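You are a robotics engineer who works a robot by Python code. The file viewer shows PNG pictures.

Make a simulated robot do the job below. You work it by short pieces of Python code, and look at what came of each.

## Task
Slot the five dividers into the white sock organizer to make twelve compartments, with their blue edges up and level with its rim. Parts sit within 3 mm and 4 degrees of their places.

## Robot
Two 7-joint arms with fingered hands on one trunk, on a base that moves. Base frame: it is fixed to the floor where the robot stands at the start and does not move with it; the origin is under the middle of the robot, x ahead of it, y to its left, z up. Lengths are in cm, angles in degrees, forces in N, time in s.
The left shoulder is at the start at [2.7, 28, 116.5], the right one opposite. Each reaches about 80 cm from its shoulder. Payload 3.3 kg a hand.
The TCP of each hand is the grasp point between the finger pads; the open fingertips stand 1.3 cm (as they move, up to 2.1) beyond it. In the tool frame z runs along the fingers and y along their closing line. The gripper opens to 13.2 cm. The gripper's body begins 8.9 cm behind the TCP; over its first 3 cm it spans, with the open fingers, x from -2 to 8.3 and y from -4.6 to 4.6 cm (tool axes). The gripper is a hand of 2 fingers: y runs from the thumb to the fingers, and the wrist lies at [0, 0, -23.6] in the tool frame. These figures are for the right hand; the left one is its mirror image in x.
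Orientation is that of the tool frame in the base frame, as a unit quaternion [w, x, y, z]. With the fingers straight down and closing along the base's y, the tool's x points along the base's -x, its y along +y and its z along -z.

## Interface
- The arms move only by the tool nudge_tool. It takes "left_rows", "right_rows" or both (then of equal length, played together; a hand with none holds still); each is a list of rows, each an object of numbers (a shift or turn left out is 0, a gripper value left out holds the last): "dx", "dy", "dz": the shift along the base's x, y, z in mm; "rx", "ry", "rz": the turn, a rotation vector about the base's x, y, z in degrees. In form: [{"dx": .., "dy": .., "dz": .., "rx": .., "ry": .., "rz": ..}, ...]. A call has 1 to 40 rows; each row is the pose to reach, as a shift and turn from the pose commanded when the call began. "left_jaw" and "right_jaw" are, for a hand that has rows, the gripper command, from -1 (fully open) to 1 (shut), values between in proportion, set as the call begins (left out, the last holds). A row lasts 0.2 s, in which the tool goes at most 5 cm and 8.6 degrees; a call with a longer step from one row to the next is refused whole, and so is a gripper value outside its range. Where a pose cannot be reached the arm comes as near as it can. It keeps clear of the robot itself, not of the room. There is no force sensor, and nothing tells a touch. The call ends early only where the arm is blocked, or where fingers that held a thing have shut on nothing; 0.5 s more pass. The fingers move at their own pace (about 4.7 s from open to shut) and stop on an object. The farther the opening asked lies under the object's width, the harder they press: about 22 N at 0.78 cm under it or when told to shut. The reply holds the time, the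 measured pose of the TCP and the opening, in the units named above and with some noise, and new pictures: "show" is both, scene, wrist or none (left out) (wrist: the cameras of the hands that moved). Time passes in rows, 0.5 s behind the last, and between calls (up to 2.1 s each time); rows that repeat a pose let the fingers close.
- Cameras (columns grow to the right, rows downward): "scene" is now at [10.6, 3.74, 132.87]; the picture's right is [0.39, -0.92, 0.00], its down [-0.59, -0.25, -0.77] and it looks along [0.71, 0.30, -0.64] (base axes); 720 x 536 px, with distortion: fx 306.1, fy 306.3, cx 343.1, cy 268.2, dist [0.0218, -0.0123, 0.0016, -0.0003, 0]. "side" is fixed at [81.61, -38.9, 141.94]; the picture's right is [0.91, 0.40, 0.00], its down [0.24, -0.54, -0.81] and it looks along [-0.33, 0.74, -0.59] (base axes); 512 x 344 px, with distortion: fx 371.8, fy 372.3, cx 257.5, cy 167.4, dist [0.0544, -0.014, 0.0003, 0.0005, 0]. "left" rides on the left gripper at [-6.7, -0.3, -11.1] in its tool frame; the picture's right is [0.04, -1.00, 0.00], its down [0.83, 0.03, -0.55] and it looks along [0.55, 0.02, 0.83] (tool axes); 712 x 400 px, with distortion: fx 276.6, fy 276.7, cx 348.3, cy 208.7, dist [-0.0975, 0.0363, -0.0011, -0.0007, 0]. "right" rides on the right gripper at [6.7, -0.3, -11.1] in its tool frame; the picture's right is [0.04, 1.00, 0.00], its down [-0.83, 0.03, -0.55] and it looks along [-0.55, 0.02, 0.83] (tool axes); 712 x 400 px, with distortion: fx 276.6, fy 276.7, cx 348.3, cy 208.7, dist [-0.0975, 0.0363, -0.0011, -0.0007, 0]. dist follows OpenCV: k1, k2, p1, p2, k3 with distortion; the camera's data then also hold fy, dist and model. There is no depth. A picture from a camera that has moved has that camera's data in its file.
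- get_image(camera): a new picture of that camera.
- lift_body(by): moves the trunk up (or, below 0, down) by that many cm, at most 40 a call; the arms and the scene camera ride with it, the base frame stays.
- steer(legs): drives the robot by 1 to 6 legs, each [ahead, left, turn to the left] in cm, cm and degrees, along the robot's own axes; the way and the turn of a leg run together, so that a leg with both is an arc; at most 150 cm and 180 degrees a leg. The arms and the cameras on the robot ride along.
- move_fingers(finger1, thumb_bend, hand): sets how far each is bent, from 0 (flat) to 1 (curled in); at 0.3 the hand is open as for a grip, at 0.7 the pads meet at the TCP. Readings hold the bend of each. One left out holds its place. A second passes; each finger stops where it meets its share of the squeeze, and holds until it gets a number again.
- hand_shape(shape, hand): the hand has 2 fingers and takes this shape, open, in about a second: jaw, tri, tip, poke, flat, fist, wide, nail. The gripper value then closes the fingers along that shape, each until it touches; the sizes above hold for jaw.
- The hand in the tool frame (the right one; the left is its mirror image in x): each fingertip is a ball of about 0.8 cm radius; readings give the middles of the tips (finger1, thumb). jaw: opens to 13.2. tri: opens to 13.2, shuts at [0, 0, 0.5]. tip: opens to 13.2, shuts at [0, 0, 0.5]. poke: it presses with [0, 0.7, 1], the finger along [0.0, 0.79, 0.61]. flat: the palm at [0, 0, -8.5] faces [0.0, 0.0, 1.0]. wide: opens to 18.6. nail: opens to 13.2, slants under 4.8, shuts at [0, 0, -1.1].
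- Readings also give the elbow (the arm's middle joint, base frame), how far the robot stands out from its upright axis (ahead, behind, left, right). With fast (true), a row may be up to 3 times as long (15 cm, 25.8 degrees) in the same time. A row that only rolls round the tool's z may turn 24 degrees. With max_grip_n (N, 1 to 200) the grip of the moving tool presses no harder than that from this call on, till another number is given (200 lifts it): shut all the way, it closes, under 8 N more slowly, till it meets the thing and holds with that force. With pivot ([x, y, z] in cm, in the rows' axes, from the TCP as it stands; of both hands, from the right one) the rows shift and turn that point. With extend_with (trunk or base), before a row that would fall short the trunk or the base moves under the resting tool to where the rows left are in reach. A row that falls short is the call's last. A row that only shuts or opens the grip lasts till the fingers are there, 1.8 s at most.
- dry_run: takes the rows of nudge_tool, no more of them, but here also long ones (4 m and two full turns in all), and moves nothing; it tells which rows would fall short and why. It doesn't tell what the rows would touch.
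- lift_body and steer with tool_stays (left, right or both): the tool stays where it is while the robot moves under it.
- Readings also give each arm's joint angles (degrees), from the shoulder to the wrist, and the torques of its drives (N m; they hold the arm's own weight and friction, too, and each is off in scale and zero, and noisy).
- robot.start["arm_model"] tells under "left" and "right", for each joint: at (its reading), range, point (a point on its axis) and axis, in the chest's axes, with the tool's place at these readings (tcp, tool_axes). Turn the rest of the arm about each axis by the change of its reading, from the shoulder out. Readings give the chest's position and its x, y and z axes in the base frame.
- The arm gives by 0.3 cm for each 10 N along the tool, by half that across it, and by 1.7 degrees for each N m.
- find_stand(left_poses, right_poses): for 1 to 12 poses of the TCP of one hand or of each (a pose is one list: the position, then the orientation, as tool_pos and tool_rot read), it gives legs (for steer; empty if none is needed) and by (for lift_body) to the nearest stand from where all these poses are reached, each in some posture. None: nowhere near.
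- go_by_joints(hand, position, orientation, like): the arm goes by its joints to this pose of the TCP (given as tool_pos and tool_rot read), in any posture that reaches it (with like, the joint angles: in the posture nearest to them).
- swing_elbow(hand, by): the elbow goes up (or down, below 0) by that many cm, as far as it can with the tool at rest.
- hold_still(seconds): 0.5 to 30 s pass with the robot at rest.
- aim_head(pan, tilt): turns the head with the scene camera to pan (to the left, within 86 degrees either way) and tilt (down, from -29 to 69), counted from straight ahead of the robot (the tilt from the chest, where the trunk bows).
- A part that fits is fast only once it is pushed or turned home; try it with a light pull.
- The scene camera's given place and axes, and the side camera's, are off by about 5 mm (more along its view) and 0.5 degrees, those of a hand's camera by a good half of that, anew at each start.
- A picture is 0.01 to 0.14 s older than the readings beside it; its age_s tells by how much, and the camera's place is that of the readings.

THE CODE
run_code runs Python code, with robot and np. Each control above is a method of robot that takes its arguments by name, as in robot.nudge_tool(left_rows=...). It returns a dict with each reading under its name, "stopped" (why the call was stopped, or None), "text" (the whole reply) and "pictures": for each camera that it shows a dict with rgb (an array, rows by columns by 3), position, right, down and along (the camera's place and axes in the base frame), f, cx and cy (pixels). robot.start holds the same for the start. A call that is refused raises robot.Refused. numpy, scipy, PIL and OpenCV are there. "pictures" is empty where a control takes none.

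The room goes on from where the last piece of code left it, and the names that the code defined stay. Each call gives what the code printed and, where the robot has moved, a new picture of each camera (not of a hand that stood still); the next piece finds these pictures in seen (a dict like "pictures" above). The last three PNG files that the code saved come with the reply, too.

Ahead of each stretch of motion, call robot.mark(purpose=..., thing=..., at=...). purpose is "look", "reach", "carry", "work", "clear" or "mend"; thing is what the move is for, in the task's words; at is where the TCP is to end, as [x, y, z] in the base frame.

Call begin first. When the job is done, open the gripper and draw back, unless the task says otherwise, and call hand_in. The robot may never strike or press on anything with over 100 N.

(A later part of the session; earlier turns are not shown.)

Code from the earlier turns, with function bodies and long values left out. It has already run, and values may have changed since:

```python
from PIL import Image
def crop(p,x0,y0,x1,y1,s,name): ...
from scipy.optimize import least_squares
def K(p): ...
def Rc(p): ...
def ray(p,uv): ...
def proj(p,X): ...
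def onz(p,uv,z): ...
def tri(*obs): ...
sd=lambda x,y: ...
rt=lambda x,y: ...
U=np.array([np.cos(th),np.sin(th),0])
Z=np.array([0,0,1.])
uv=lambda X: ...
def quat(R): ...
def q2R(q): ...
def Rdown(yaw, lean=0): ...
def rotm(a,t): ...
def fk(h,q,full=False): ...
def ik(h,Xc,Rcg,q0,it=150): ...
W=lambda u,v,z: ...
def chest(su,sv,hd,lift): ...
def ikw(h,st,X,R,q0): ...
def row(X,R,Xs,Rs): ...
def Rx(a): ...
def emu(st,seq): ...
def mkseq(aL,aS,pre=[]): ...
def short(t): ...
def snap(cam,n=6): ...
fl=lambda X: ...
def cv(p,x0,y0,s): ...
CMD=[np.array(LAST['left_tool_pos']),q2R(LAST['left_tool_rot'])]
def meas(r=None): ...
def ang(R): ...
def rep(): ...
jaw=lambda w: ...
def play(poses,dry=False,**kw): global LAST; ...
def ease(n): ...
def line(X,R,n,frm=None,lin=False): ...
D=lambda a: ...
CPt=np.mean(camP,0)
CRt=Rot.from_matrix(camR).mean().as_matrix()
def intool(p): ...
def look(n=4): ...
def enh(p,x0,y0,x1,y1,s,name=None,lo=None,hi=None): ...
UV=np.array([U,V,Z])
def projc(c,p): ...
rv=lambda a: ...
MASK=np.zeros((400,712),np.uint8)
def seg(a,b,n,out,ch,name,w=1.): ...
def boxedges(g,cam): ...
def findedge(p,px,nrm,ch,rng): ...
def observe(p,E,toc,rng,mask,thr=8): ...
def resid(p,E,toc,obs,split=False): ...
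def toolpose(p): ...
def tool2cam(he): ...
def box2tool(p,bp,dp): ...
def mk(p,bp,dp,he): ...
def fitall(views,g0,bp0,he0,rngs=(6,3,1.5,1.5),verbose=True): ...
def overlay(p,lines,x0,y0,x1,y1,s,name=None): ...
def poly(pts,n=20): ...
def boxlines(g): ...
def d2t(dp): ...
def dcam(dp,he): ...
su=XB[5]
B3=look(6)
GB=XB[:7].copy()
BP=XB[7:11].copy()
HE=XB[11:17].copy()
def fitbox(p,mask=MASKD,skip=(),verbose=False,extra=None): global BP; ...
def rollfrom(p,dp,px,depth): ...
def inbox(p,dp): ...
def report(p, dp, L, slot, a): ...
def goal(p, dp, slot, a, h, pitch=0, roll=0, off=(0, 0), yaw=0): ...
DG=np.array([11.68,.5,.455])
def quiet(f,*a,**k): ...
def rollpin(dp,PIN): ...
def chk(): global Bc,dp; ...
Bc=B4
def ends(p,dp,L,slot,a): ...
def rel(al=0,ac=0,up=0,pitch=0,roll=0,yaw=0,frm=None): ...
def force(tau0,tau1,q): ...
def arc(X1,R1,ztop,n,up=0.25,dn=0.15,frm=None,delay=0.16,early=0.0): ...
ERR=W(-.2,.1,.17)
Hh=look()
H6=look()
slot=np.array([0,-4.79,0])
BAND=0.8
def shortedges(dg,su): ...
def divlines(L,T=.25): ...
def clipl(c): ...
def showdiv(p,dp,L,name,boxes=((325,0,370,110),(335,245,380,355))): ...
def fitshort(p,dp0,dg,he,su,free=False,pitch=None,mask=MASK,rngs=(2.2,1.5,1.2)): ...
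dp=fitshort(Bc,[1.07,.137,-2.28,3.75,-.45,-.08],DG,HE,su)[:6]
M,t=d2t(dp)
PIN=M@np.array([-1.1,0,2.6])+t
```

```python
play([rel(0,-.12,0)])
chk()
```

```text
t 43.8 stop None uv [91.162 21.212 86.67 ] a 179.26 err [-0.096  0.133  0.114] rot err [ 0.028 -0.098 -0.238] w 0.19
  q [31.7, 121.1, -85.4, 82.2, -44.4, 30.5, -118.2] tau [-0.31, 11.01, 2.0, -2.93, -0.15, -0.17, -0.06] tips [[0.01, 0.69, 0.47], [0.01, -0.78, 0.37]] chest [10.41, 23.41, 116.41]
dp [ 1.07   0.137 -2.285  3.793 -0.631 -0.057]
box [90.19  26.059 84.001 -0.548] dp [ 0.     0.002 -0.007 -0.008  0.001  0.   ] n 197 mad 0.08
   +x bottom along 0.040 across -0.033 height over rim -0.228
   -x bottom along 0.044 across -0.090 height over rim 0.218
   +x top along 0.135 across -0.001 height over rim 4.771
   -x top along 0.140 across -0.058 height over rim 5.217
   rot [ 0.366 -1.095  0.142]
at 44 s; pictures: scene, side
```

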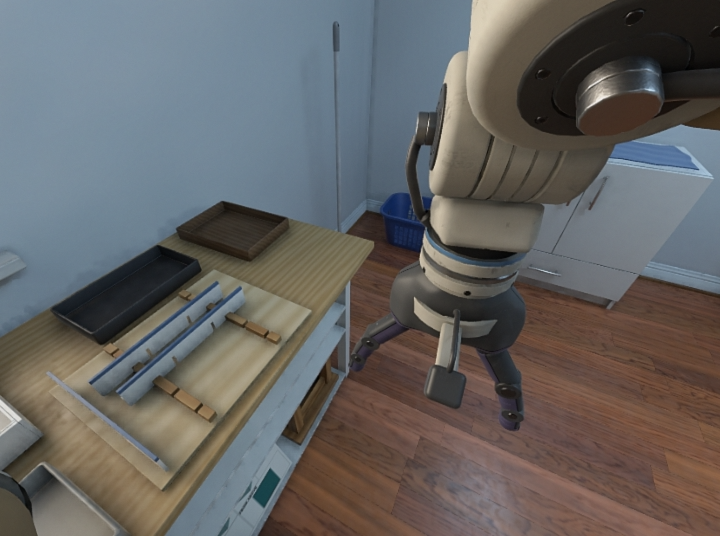

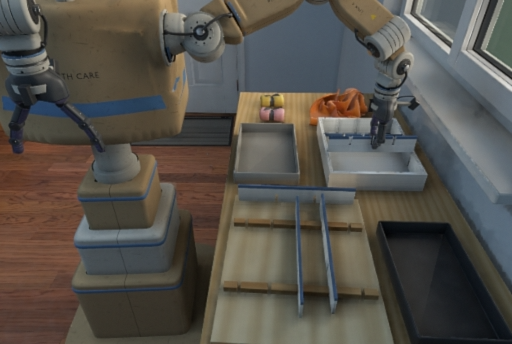

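```python
play([rel(-.02,.01,-.2),rel(-.03,.02,-.4),rel(-.03,.02,-.65,pitch=.3),rel(-.03,.02,-.9,pitch=.6)])
chk()
```

```text
t 45.1 stop None uv [91.261 21.268 85.84 ] a 179.39 err [-0.057  0.17   0.184] rot err [-0.112 -0.206 -0.146] w 0.19
  q [32.0, 119.6, -86.4, 80.9, -43.6, 30.8, -118.2] tau [0.24, 9.92, 2.18, -2.71, 0.39, 0.1, -0.06] tips [[0.01, 0.69, 0.47], [0.02, -0.84, 0.34]] chest [10.39, 23.43, 116.41]
dp [ 1.175  0.118 -2.223  3.475 -2.29  -0.17 ]
box [90.222 26.129 84.053 -0.557] dp [ 0.001  0.     0.012 -0.059  0.03   0.001] n 190 mad 0.07
   +x bottom along -0.039 across -0.051 height over rim -1.392
   -x bottom along -0.020 across -0.088 height over rim -0.461
   +x top along 0.161 across -0.035 height over rim 3.604
   -x top along 0.179 across -0.072 height over rim 4.535
   rot [ 0.186 -2.285  0.095]
at 45 s; pictures: scene, left, side
```

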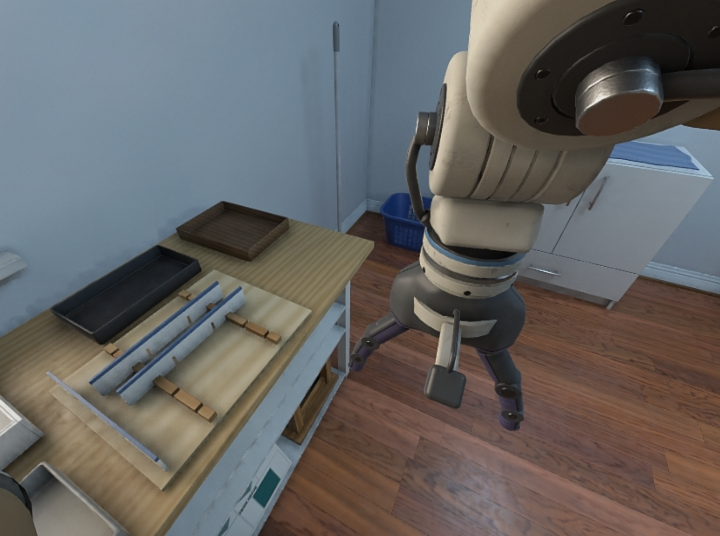

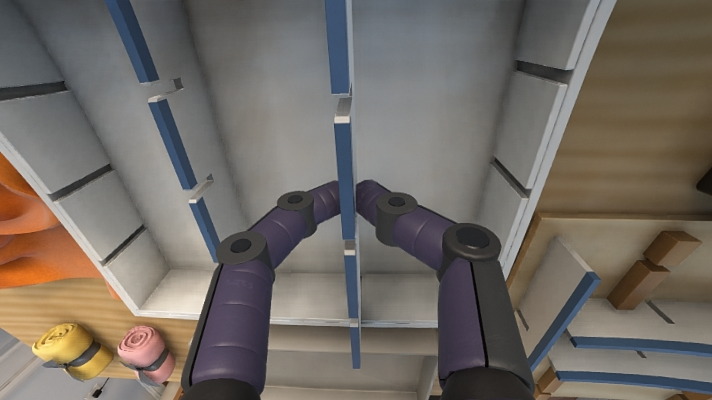

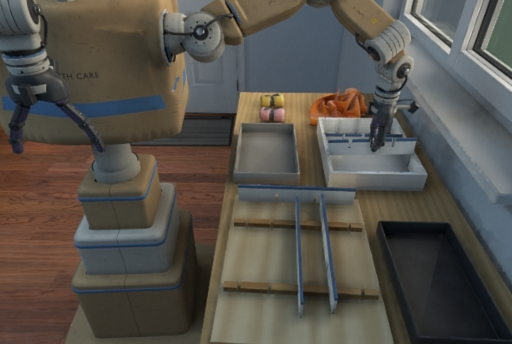

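```python
dp=fitshort(Bc,dp,DG,HE,su,rngs=(4,2,1.2))[:6];report(Bc,dp,11.68,slot,180)
def chk():
    global dp,Bc
    Bc=look();best=None
    for dpit in (0,-1.5,-.7,.7,1.5,2.2):
        d0=dp.copy();d0[4]+=dpit;d0[:3]=PIN+rv([0,dpit,0])@(dp[:3]-PIN)
        x=quiet(fitshort,Bc,d0,DG,HE,su);E=shortedges(x[6:],su);O=observe(Bc,E,dcam(x[:6],HE),1.2,MASK,5)
        rr=resid(Bc,E,dcam(x[:6],HE),O,True);sc_=sum(np.exp(-np.median(v)**2/.2) for k,v in rr.items() if k[0]!='t')
        if best is None or sc_>best[0]:best=(sc_,x)
    dp=best[1][:6];dp[3]=rollpin(dp,PIN);print('dp',dp,'score %.1f'%best[0])
    fitbox(Bc);report(Bc,dp,11.68,slot,180)
play([rel(0,.03,.1,pitch=-.4),rel(0,.11,.15,pitch=-.6)])
chk()
```

```text
[ 1.175  0.116 -2.223  3.475 -2.29  -0.17  11.68   0.489  0.455]
    {'t0-1': (15, 0.1), 't01': (12, 0.04), 'b0': (3, 0.3), 't1-1': (13, -0.15), 't11': (16, -0.01), 'a1': (3, 0.11), 'b1': (3, -0.31), 't2-1': (30, -0.05), 't21': (30, 0.02), 'a2': (3, -0.25), 'b2': (3, 0.08), 't3-1': (30, 0.01), 't31': (29, -0.06), 'a3': (3, 0.0), 'b3': (3, -0.03)}
   +x bottom along -0.039 across -0.053 height over rim -1.392
   -x bottom along -0.020 across -0.090 height over rim -0.461
   +x top along 0.161 across -0.037 height over rim 3.604
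   -x top along 0.179 across -0.074 height over rim 4.535
   rot [ 0.186 -2.286  0.094]
t 46.0 stop None uv [91.039 21.36  85.89 ] a 179.26 err [-0.25   0.152  0.084] rot err [ 0.275 -0.032 -0.235] w 0.19
  q [32.1, 120.1, -86.6, 81.8, -43.5, 30.0, -118.0] tau [-1.01, 10.48, 1.84, -3.35, -0.29, -0.05, -0.14] tips [[0.01, 0.69, 0.47], [0.02, -0.84, 0.34]] chest [10.41, 23.41, 116.41]
dp [ 1.09   0.143 -2.283  3.983 -1.229 -0.191] score 6.2
box [90.087 26.074 83.986 -0.503] dp [-0.001  0.002 -0.012  0.013  0.009  0.002] n 194 mad 0.07
   +x bottom along 0.001 across 0.053 height over rim -1.132
   -x bottom along 0.010 across 0.029 height over rim -0.474
   +x top along 0.142 across 0.088 height over rim 3.866
   -x top along 0.151 across 0.064 height over rim 4.524
   rot [ 0.403 -1.613  0.064]
at 46 s; pictures: scene, side
```

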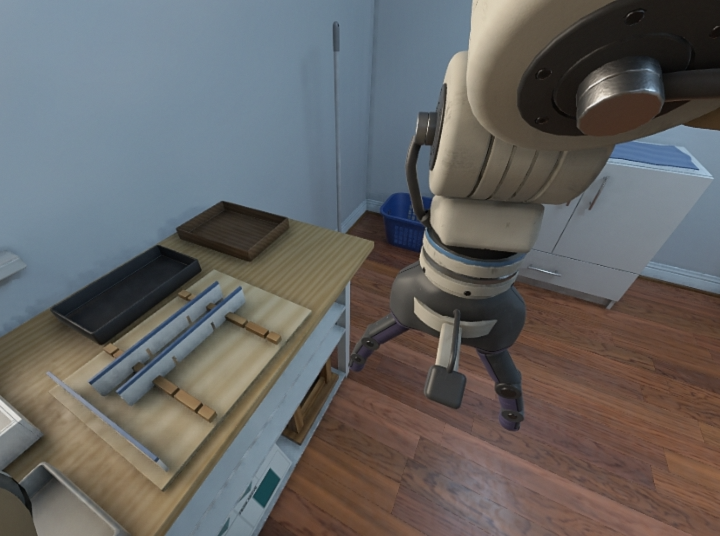

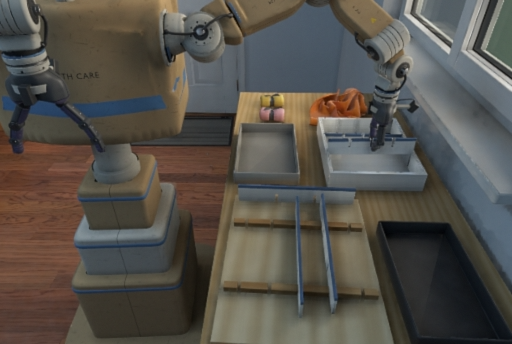

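```python
play([rel(0,-.01,-.2,pitch=.4),rel(0,-.02,-.4,pitch=.8),rel(0,-.02,-.6,pitch=1.1)])
chk()
```

```text
t 46.8 stop None uv [91.281 21.422 85.32 ] a 179.29 err [-0.062  0.235  0.114] rot err [-0.093 -0.006 -0.267] w 0.19
  q [31.9, 118.6, -87.3, 79.5, -43.1, 31.8, -118.6] tau [-0.89, 10.67, 1.9, -3.23, -0.15, 0.03, -0.12] tips [[0.01, 0.69, 0.47], [0.02, -0.84, 0.34]] chest [10.4, 23.41, 116.41]
dp [ 1.065  0.149 -2.303  4.025 -0.747 -0.056] score 6.7
box [90.25  26.13  84.005 -0.558] dp [ 0.001  0.001 -0.005 -0.007  0.045  0.002] n 187 mad 0.09
   +x bottom along 0.001 across 0.030 height over rim -1.331
   -x bottom along 0.002 across -0.008 height over rim -1.317
   +x top along 0.004 across 0.099 height over rim 3.669
   -x top along 0.004 across 0.061 height over rim 3.682
   rot [ 0.79  -0.033  0.092]
at 47 s; pictures: scene, left, side
```

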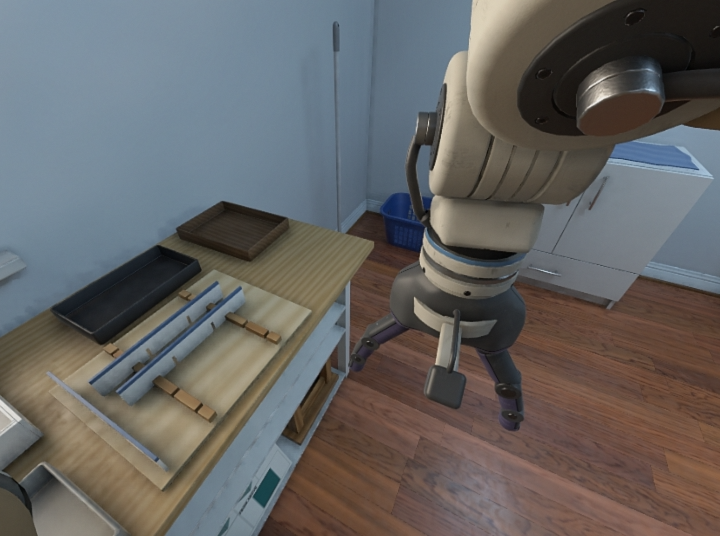

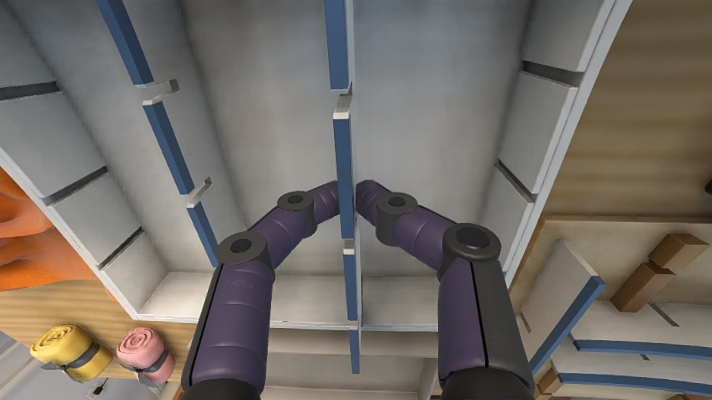

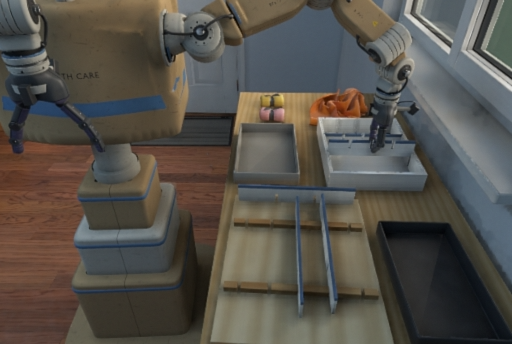

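```python
robot.mark(purpose='work',thing='second short divider',at=fl(CMD[0]-3.7*Z))
play(line(*rel(0,-.02,-3.9,roll=-.4),7))
chk()
```

```text
t 48.5 stop None uv [91.209 21.354 81.67 ] a 179.53 err [-0.133  0.206  0.365] rot err [-0.311 -0.28  -0.026] w 0.2
  q [34.1, 113.7, -92.8, 77.5, -38.6, 29.0, -116.6] tau [-0.38, 8.86, 0.38, -2.39, -0.41, 0.11, -0.12] tips [[0.01, 0.6, 0.45], [0.02, -0.84, 0.34]] chest [10.34, 23.33, 116.41]
dp [ 1.058  0.147 -2.321  3.955 -0.398 -0.037] score 6.3
box [90.185 26.031 83.971 -0.434] dp [ 0.001  0.003 -0.018 -0.046  0.071  0.005] n 151 mad 0.08
   +x bottom along -0.014 across 0.032 height over rim -4.990
   -x bottom along -0.014 across 0.002 height over rim -5.006
   +x top along -0.017 across 0.070 height over rim 0.010
   -x top along -0.017 across 0.039 height over rim -0.006
   rot [0.429 0.039 0.075]
at 49 s; pictures: scene, left, side
```

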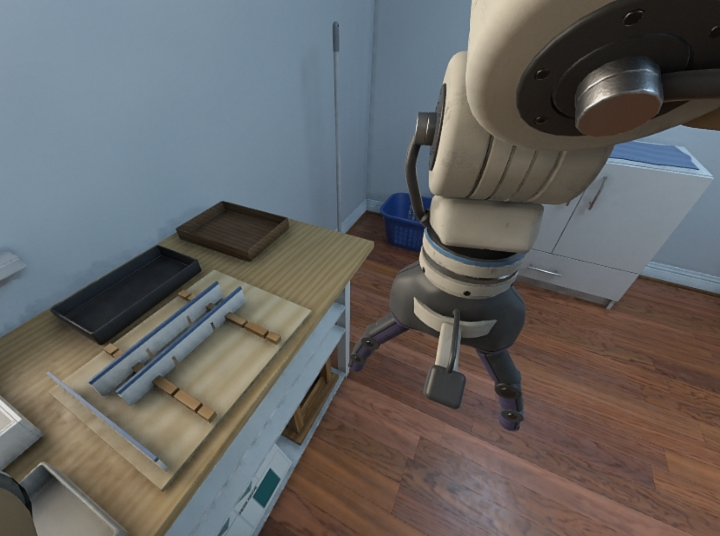

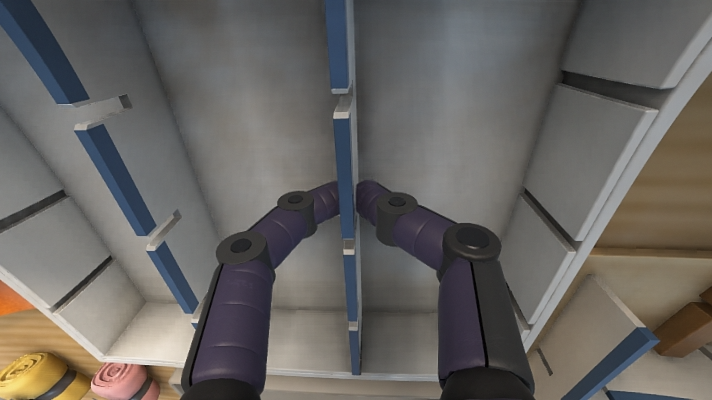

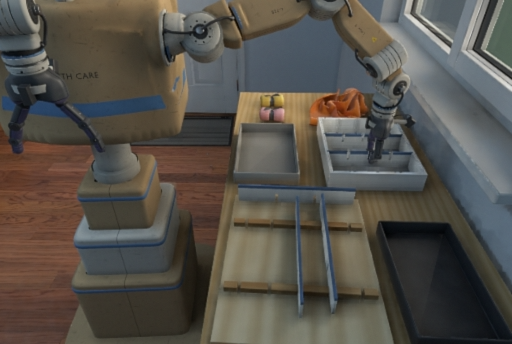

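```python
robot.mark(purpose='clear',thing='second short divider',at=fl(CMD[0]+6*Z))
play([rel(0,0,.15)],left_jaw=jaw(2.6))
aL=267.85
G=W(68.28,-12.7,83.96)-2.05*Z-0.06*U
ps=arc(G+4.5*Z-ERR,Rx(aL),89,21,up=.3,dn=.25,delay=.2)
nxt=[(G-ERR,Rx(aL)),(G+7*Z,Rx(aL)),(W(96,26,89),Rx(269.4)),(W(96,26,81.5),Rx(269.4)@rv([-4,0,0]))]
t_=play(ps+nxt,dry=True);print(t_)
if 'every row' in t_:
    robot.mark(purpose='reach',thing='first long divider',at=fl(G))
    play(ps);Hh2=look();crop(Hh2,100,0,600,400,3,'a.png')
```

```text
t 49.2 stop None uv [91.329 21.251 81.46 ] a 179.42 err [-0.014  0.103  0.005] rot err [-0.175 -0.186 -0.136] w 0.79
  q [34.0, 113.6, -92.6, 77.4, -38.7, 29.1, -116.6] tau [-0.11, 10.27, 1.33, -2.75, -0.07, -0.2, -0.04] tips [[-0.03, 1.02, 0.47], [0.02, -1.18, 0.39]] chest [10.45, 23.31, 116.46]
every row is in reach
left fingertips at the last pose, as now bent (base frame): [[77.4, 60.1, 81.2], [80.2, 61.2, 81.1]]
t 54.0 stop None uv [ 68.461 -12.686  86.42 ] a -92.45 err [0.041 0.114 0.18 ] rot err [ 0.379 -0.165 -0.3  ] w 2.6
  q [-41.4, 123.7, 19.0, 104.2, -56.2, 16.2, 31.5] tau [9.35, 5.13, 3.59, -1.45, -0.03, -0.08, -0.15] tips [[-0.03, 2.06, 0.5], [0.01, -2.15, 0.47]] chest [10.46, 23.17, 116.43]
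at 54 s; pictures: scene, left, side, a.png
```

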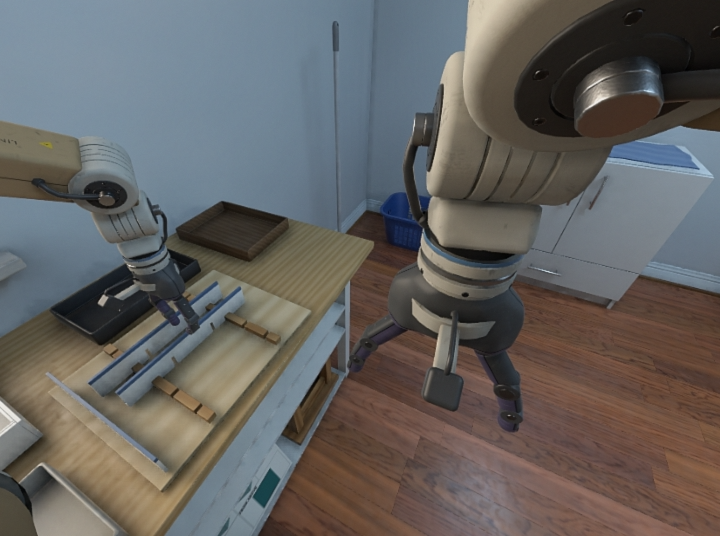

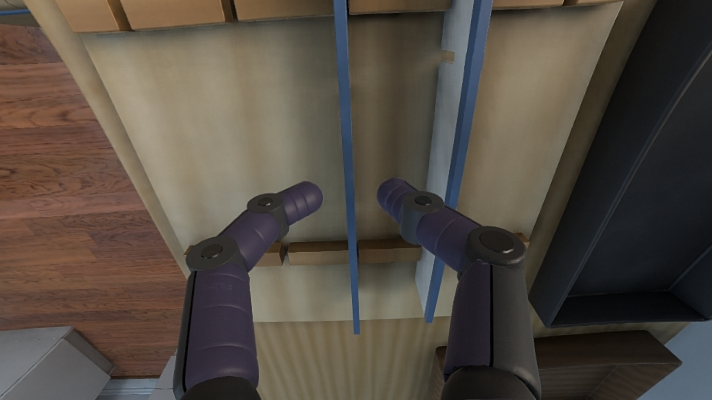

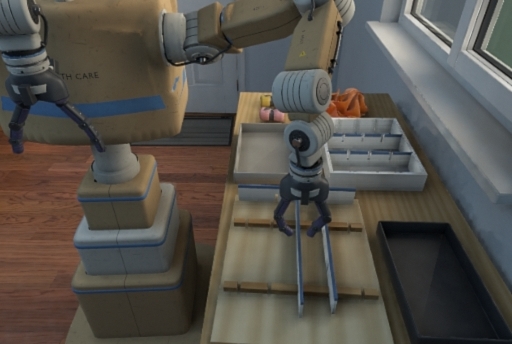

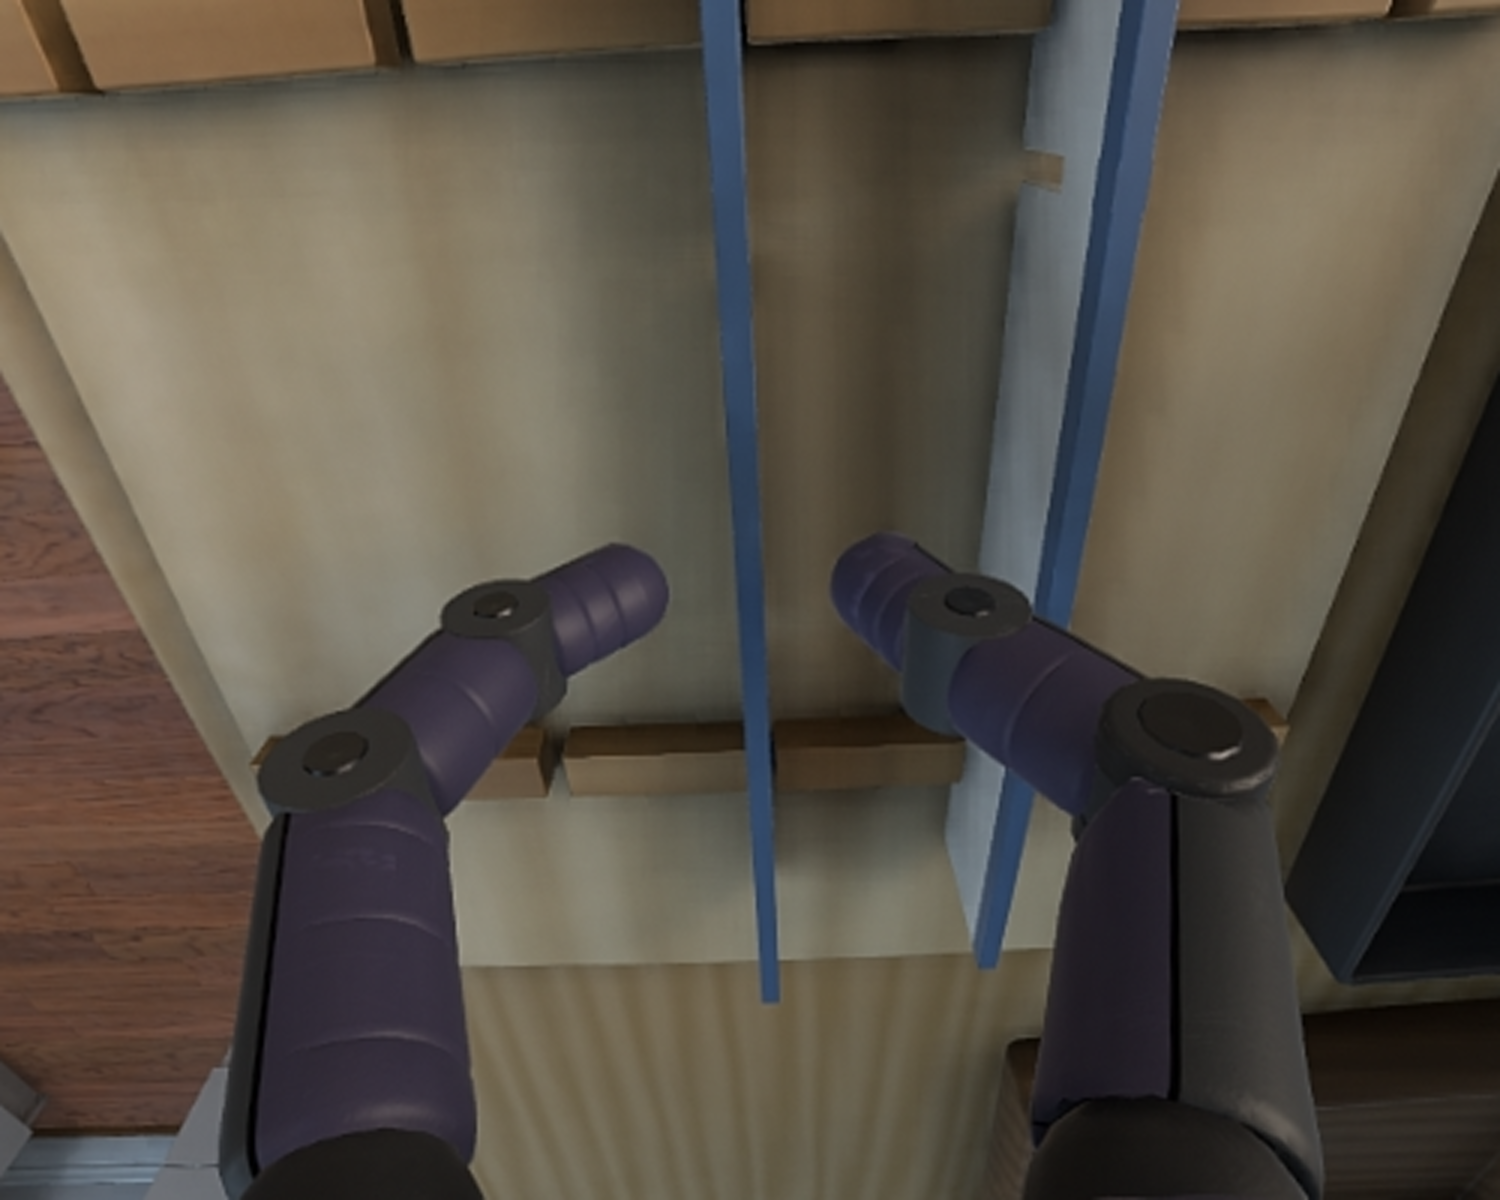

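```python
LL=14.41
def tcam(p):
    q=dict(p);q['position']=CPt+HE[:3];q['right'],q['down'],q['along']=CRt@rv(HE[3:]).T;return q
def wcam(p):
    X,R=toolpose(p);q=dict(p);q['position']=X+R@(CPt+HE[:3]);q['right'],q['down'],q['along']=CRt@rv(HE[3:]).T@R.T;return q
def longedges(Tk,side):
    E=[]
    for s in (-1,1):
        z=BAND if s==side else 0
        E.append(seg((-7.5,s*Tk/2,z),(LL-.4,s*Tk/2,z),90,(0,-s,0),0,f't{s}',.5))
    E.append(seg((LL,-.08,0),(LL,.08,0),3,(-1,0,0),0,'end'))
    return E
def fitlong(p,dp0,sig,side=0,mask=MASK,rngs=(8,3,1.5)):
    dp0=np.array(dp0,float);x=np.r_[dp0,.495]
    for rng in rngs:
        O=observe(p,longedges(x[6],side),dcam(x[:6],HE),rng,mask,5)
        def F(x):
            r=resid(p,longedges(x[6],side),dcam(x[:6],HE),O)/.3;r=np.sign(r)*np.sqrt(2*(np.sqrt(1+r*r)-1))
            d=x[:6]-dp0;d[0]+=np.radians(d[4])*2.5   # pitch turns it about the pinch
            return np.r_[r,d/sig,(x[6]-.495)/.05]
        x=least_squares(F,x).x
    print(x,{k:(len(v),round(float(np.median(v)),2),round(float(v.std()),2)) for k,v in resid(p,longedges(x[6],side),dcam(x[:6],HE),O,True).items()})
    return x[:6]
hh=cv(wcam(Hh2),100,0,3)
print('l1 end',uv(onz(*hh(770,1003),83.96)),'l2 end',uv(onz(*hh(988,969),83.96)),'l2 notch',uv(onz(*hh(1063,173),81.5)))
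print('l2 other end',uv(onz(*cv(wcam(Hh),200,0,3)(672,1018),83.96)),'notch',uv(onz(*cv(wcam(Hh),200,0,3)(739,327),81.5)))
X,R=toolpose(Hh2);print(np.degrees(np.arcsin(R[2,0])))
dp=fitlong(Hh2,[0,0,X[2]-83.96,0,-np.degrees(np.arcsin(R[2,0])),0],[1,1,.02,.01,.02,2])
```

```text
l1 end [ 67.771 -27.845  83.96 ] l2 end [ 73.919 -26.85   83.96 ] l2 notch [74.39  -7.551 81.5  ]
l2 other end [74.908  2.627 83.96 ] notch [ 74.456 -16.592  81.5  ]
-0.40789036015438174
[ 0.788  0.091  2.462 -0.     0.408 -0.365  0.492] {'t-1': (66, 0.01, 0.22), 't1': (73, 0.0, 0.1), 'end': (3, 0.01, 0.03)}
at 54 s; pictures: none, as the robot has not moved
```

```python
play(line(*rel(.5,.15,-4.55),4))
H7=look()
play([(CMD[0].copy(),CMD[1])],left_jaw=1)
H8=look()
for p in (H7,H8):
    X,R=toolpose(p);dp=fitlong(p,[0.3,-.05,X[2]-83.96,0,-np.degrees(np.arcsin(R[2,0])),0],[1,1,.02,.01,.02,2])
crop(np.hstack([H7['rgb'][:,300:540],H8['rgb'][:,300:540]]),0,0,480,400,3,'a.png')
```

```text
t 55.2 stop None uv [ 68.154 -13.143  81.93 ] a -92.45 err [-0.097  0.151  0.24 ] rot err [ 0.379 -0.165 -0.3  ] w 2.6
  q [-51.8, 125.0, 20.4, 101.1, -49.3, 12.6, 32.3] tau [9.59, 3.95, 3.28, -0.98, -0.07, -0.15, -0.07] tips [[-0.03, 2.06, 0.5], [0.01, -2.15, 0.47]] chest [10.47, 23.16, 116.43]
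t 56.8 stop None uv [ 68.175 -13.119  81.91 ] a -92.45 err [-0.077  0.175  0.22 ] rot err [ 0.379 -0.165 -0.3  ] w 0.01
  q [-51.7, 124.9, 20.4, 101.2, -49.3, 12.5, 32.2] tau [9.52, 4.43, 3.69, -1.22, 0.0, 0.15, -0.07] tips [[0.01, 0.66, 0.52], [0.02, -0.85, 0.41]] chest [10.49, 23.16, 116.42]
[ 0.148 -0.107 -2.093 -0.     0.368 -0.41   0.496] {'t-1': (75, -0.01, 0.24), 't1': (68, 0.02, 0.19), 'end': (3, -0.0, 0.01)}
[ 0.264  0.22  -2.108 -0.     0.355 -0.327  0.596] {'t-1': (82, -0.02, 0.12), 't1': (75, -0.03, 0.2), 'end': (3, 0.0, 0.04)}
at 57 s; pictures: scene, left, side, a.png
```

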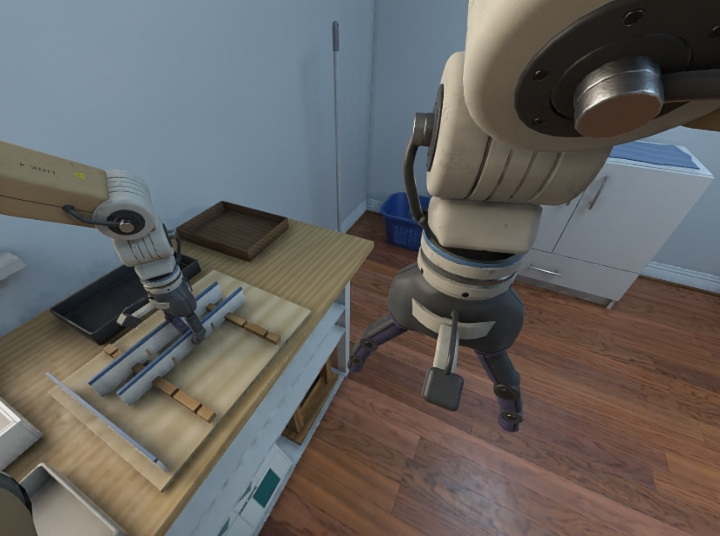

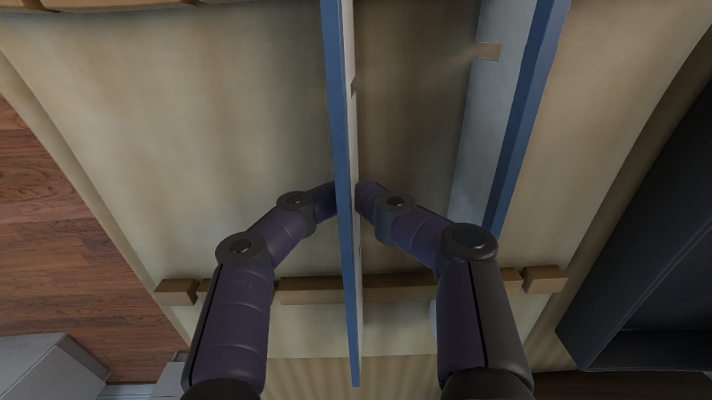

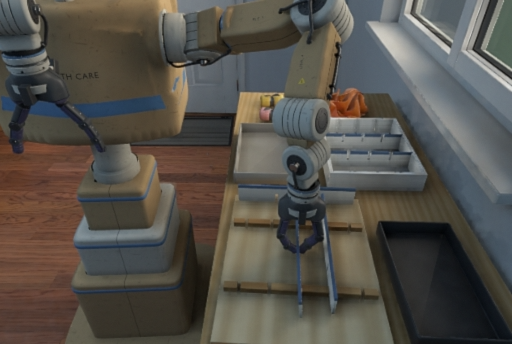

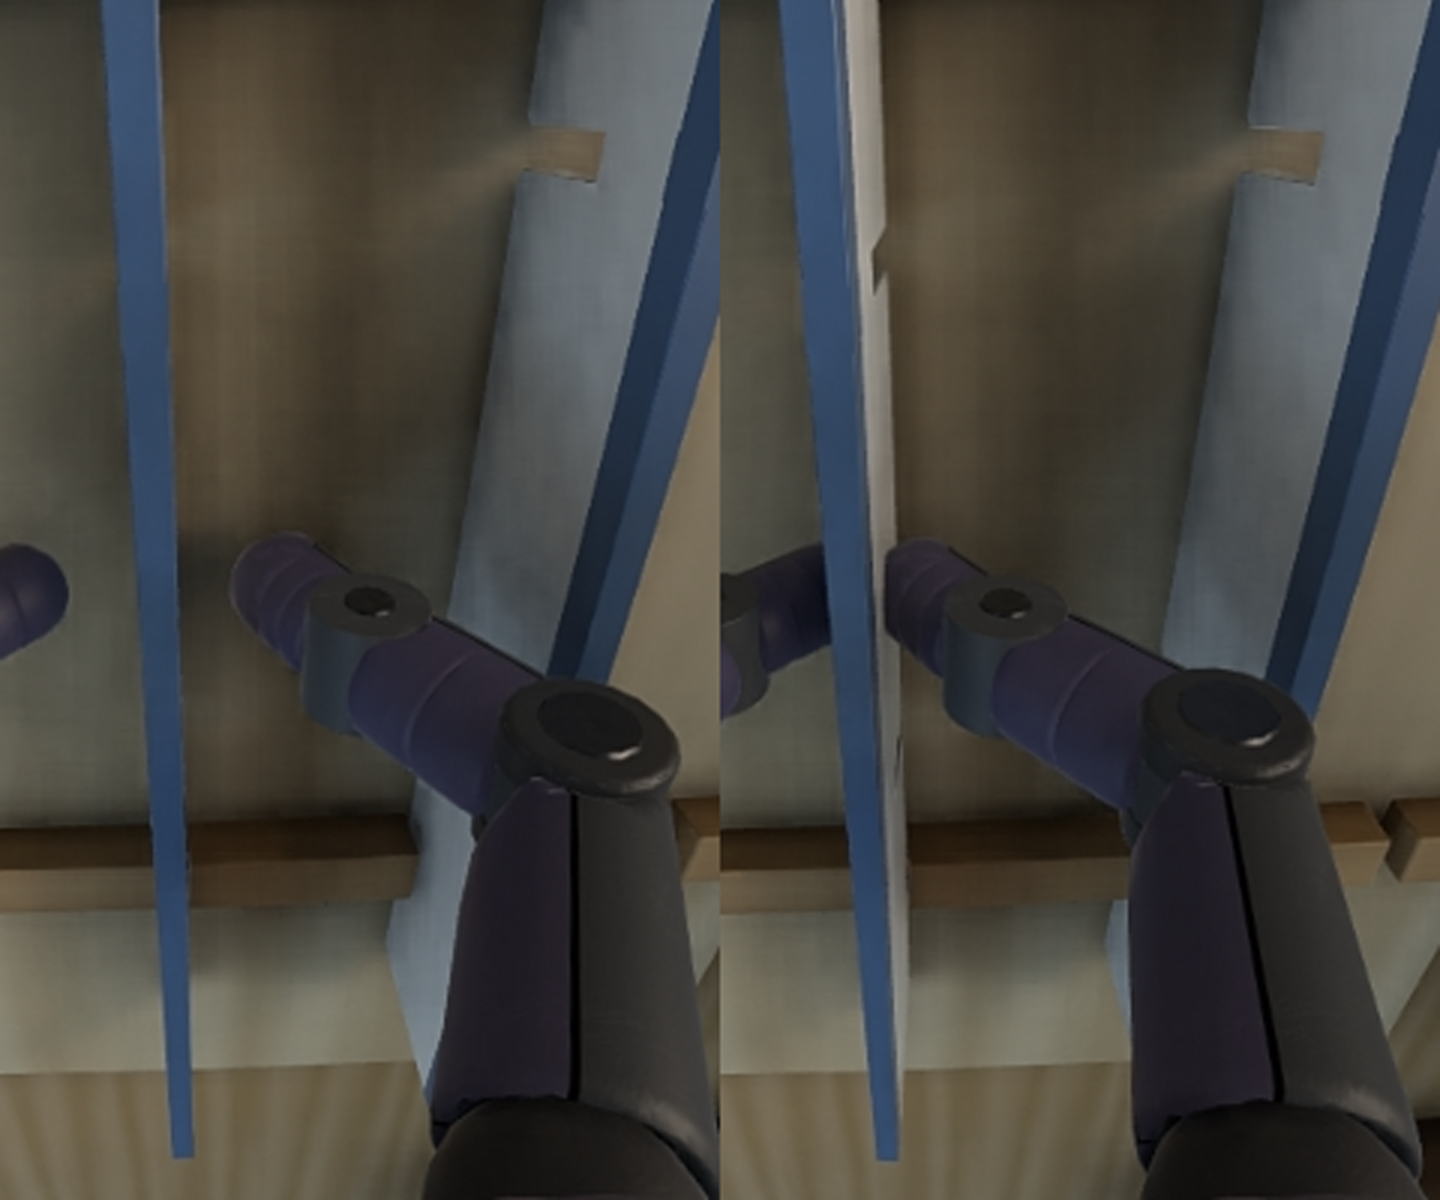

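```python
def longedges(Tk,side,bot=True,pol=1):
    E=[]
    for s in (-1,1):
        z=BAND if s==side else 0
        E.append(seg((-7.5,s*Tk/2,z),(LL-.4,s*Tk/2,z),90,(0,-s,0),0,f't{s}',.5))
    E.append(seg((LL,-.08,0),(LL,.08,0),3,(-1,0,0),0,'end'))
    if side and BOT:
        for i,(a,b) in enumerate(BOT):E.append(seg((a,side*Tk/2,5),(b,side*Tk/2,5),20,(0,side,0),2,f'bot{i}',.5))
    return E
BOT=[(-7.5,-5.4),(-4.2,-.5),(5.5,13.5)]
dp=fitlong(H8,[.25,.27,-2.15,6.5,.3,-.33],[1,1,.02,3,.02,2],side=-1,rngs=(3,2,1.5))
def notchlines(w=.3,side=-1,T=.25):
    return [(poly([(k*4.79-w,side*T,5),(k*4.79-w,side*T,2.45),(k*4.79+w,side*T,2.45),(k*4.79+w,side*T,5)],4),(255,0,255)) for k in (-1,1)]
def showlong(p,dp,name,boxes=((335,60,365,110),(342,232,372,282),(342,305,372,355)),s=16):
    f=dcam(dp,HE);ls=[(projc(clipl(f(l)),p),c) for l,c in divlines(LL)+notchlines()]
    if 'bx' in p:
        fb=mk(p,p['bx'][:4],p['bx'][4:],HE);ls+=[(projc(clipl(fb(l)),p),(255,0,0)) for l in boxlines(GB)[4:]]
    Image.fromarray(np.vstack([np.hstack([overlay(p,ls,*b,s) for b in boxes]),np.hstack([enh(p,*b,s) for b in boxes])])).save(name)
showlong(H8,dp,'a.png')
def onface(p,dp,px,y=-.25):
    o,d=ray(tcam(p),px);M,t=d2t(dp);o=M.T@(o-t);d=M.T@d;return o+d*(y-o[1])/d[1]
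def ondepth(p,dp,px,z):
    o,d=ray(tcam(p),px);M,t=d2t(dp);o=M.T@(o-t);d=M.T@d;return o+d*(z-o[2])/d[2]
d7=np.array([0.148,-0.107,-2.093,0,.368,-.41])
for px in [(605,131),(598,182),(531,125),(524,168)]:print(onface(H7,d7,(300+(px[0]+.5)/3-.5,(px[1]+.5)/3-.5),-5.8))
```

```text
[ 0.194  0.263 -2.15   5.379  0.299 -0.343  0.511] {'t-1': (81, -0.02, 0.1), 't1': (73, -0.02, 0.17), 'end': (3, 0.0, 0.04), 'bot0': (20, -0.02, 0.03), 'bot1': (20, 0.05, 0.05), 'bot2': (20, -0.05, 0.1)}
[-6.284 -5.8    2.416]
[-5.718 -5.8    2.338]
[-6.289 -5.8    4.723]
[-5.714 -5.8    4.739]
at 57 s; pictures: a.png
```

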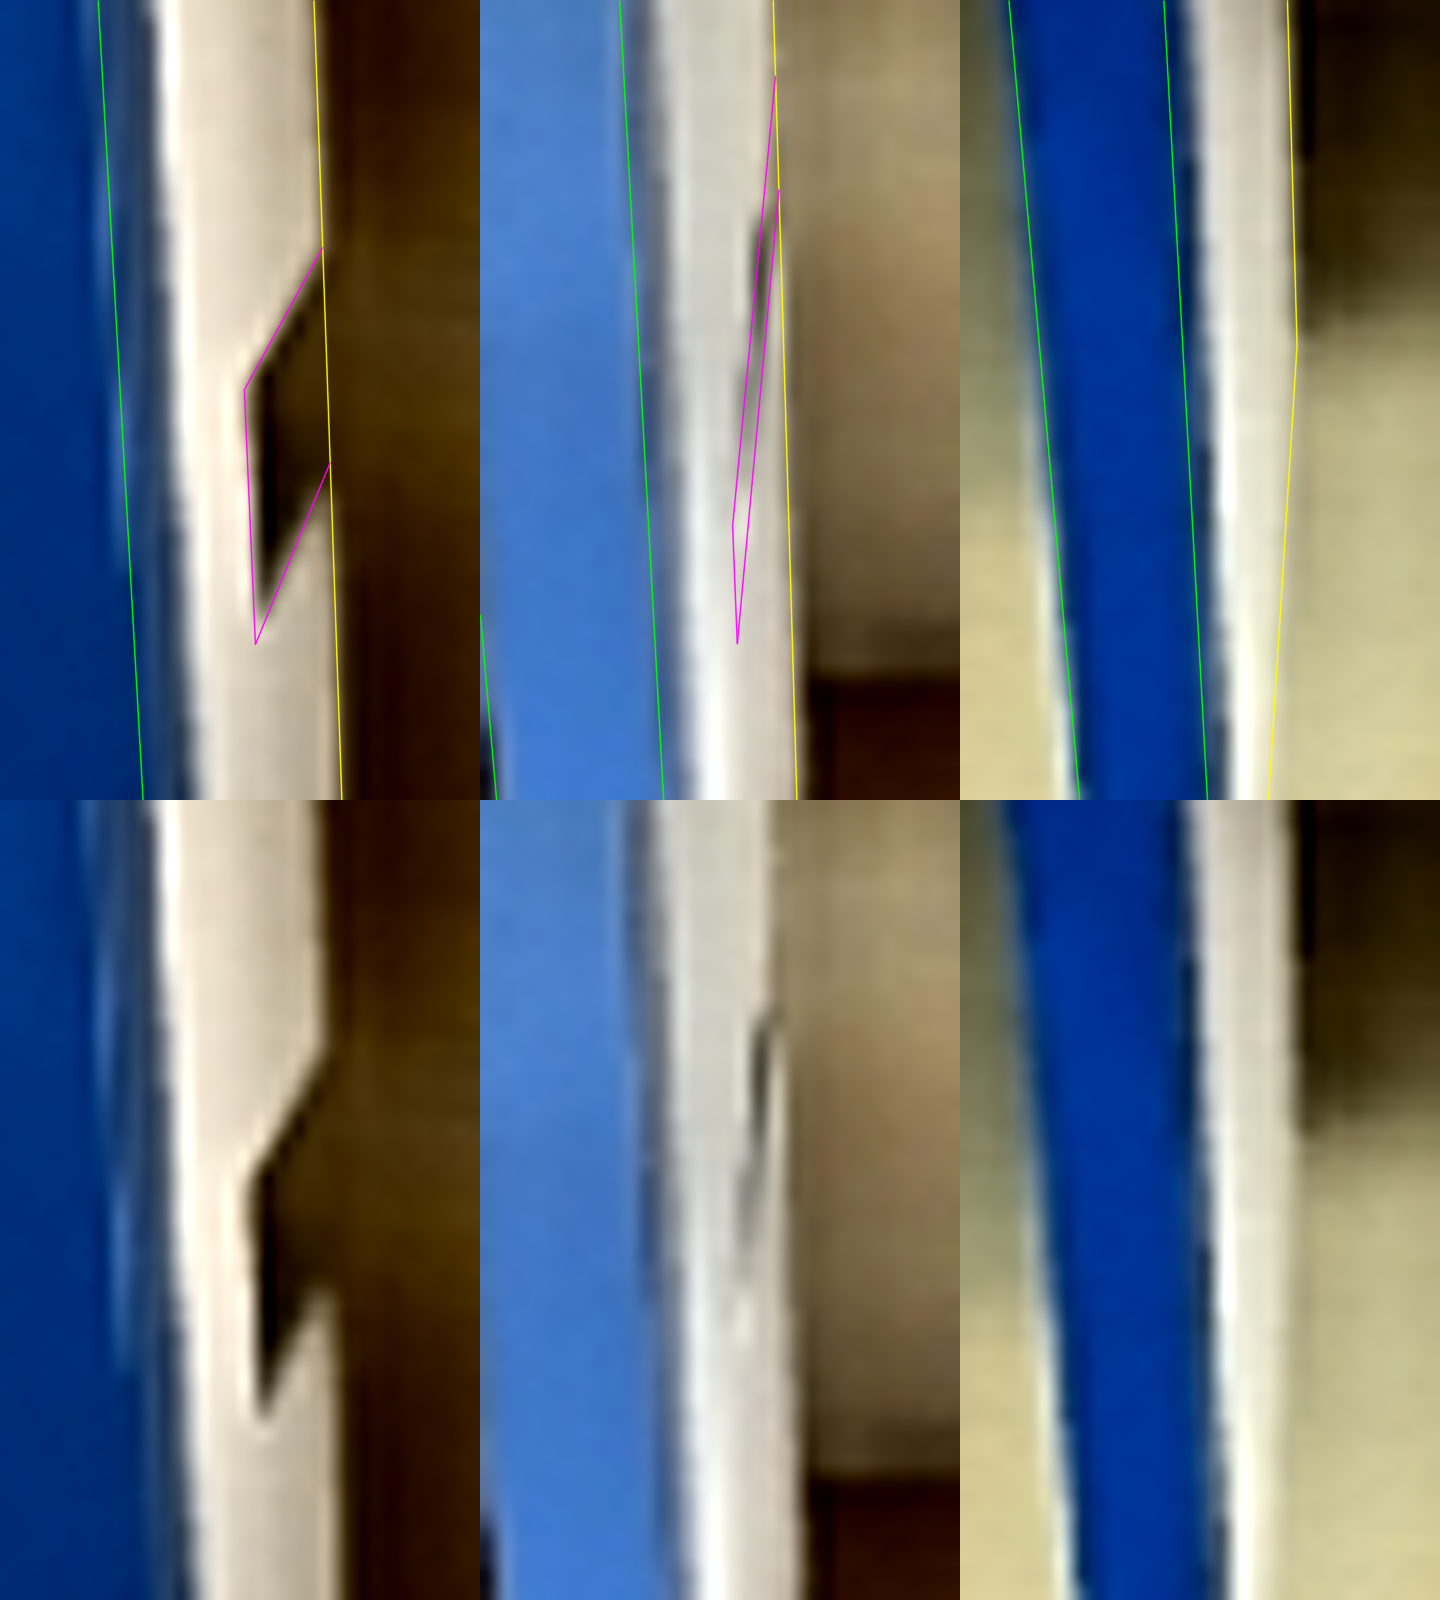

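```python
def longedges(Tk,side):
    E=[]
    for s in (-1,1):
        z=BAND if s==side else 0
        E.append(seg((-7.5,s*Tk/2,z),(LL-.4,s*Tk/2,z),90,(0,-s,0),0,f't{s}',.5))
    E.append(seg((LL,-.08,0),(LL,.08,0),3,(-1,0,0),0,'end'))
    if side and BOT:
        for i,(a,b) in enumerate(BOT):E.append(seg((a,side*Tk/2,5),(b,side*Tk/2,5),20,(0,side,0),2,f'bot{i}',.5))
    if side and NOTCH:
        for e in (-1,1):E.append(seg((-4.79+e*.29,side*Tk/2,3.3),(-4.79+e*.29,side*Tk/2,4.1),4,(-e,0,0),2,f'n{e}'))
    return E
NOTCH=True
dp=fitlong(H8,dp,[1,1,.2,3,.15,2],side=-1,rngs=(2,1.5));dpH=dp.copy()
def abspose(dp,slot,a,h,pitch=0,roll=0):
    Rb=UV.T@rv([0,0,BP[3]]);Ms=rv([0,0,a])@np.diag([1.,-1,-1])@rv([0,pitch,0])@rv([roll,0,0]);M,t=d2t(dp)
    R=Rb@Ms@M.T;X=W(*BP[:3])+Rb@(slot+[0,0,h]-Ms@[0,0,5])-R@t
    return X-ERR,rv([0,0,.2])@R
BP[:]=[90.42,25.85,84.0,-0.55]
slot=np.array([5.8,0,0])
Xe,Re=abspose(dp,slot,270,1.2,pitch=-.8)
robot.mark(purpose='carry',thing='first long divider',at=fl(Xe-6.2*Z))
ps=arc(Xe,Re,89.8,22,up=.3,dn=.25,delay=.27)
t_=play(ps,dry=True);print(t_,max(np.linalg.norm(a[0]-b[0]) for a,b in zip(ps[1:],ps)))
if 'every row' in t_:
    play(ps);Bc=look();crop(Bc,0,0,712,400,2,'a.png')
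```

```text
[ 0.177  0.262 -2.17   5.361  0.244 -0.338  0.509] {'t-1': (81, -0.02, 0.1), 't1': (71, -0.02, 0.17), 'end': (3, 0.01, 0.04), 'bot0': (20, -0.02, 0.03), 'bot1': (20, 0.05, 0.05), 'bot2': (20, -0.06, 0.1), 'n-1': (4, -0.08, 0.01), 'n1': (4, -0.11, 0.03)}
every row is in reach
left fingertips at the last pose, as now bent (base frame): [[78.5, 60.4, 87.5], [79.9, 61.0, 87.5]] 4.485517294472416
t 61.6 stop None uv [96.403 26.082 88.07 ] a -90.75 err [-0.077  0.242  0.222] rot err [ 0.182 -0.401 -0.053] w 0.0
  q [22.8, 107.8, -95.9, 45.1, -37.8, 61.9, -39.0] tau [-1.11, 13.46, -0.09, -4.19, -0.31, -0.05, -0.06] tips [[0.01, 0.66, 0.52], [0.02, -0.85, 0.41]] chest [10.33, 23.39, 116.37]
at 62 s; pictures: scene, left, side, a.png
```

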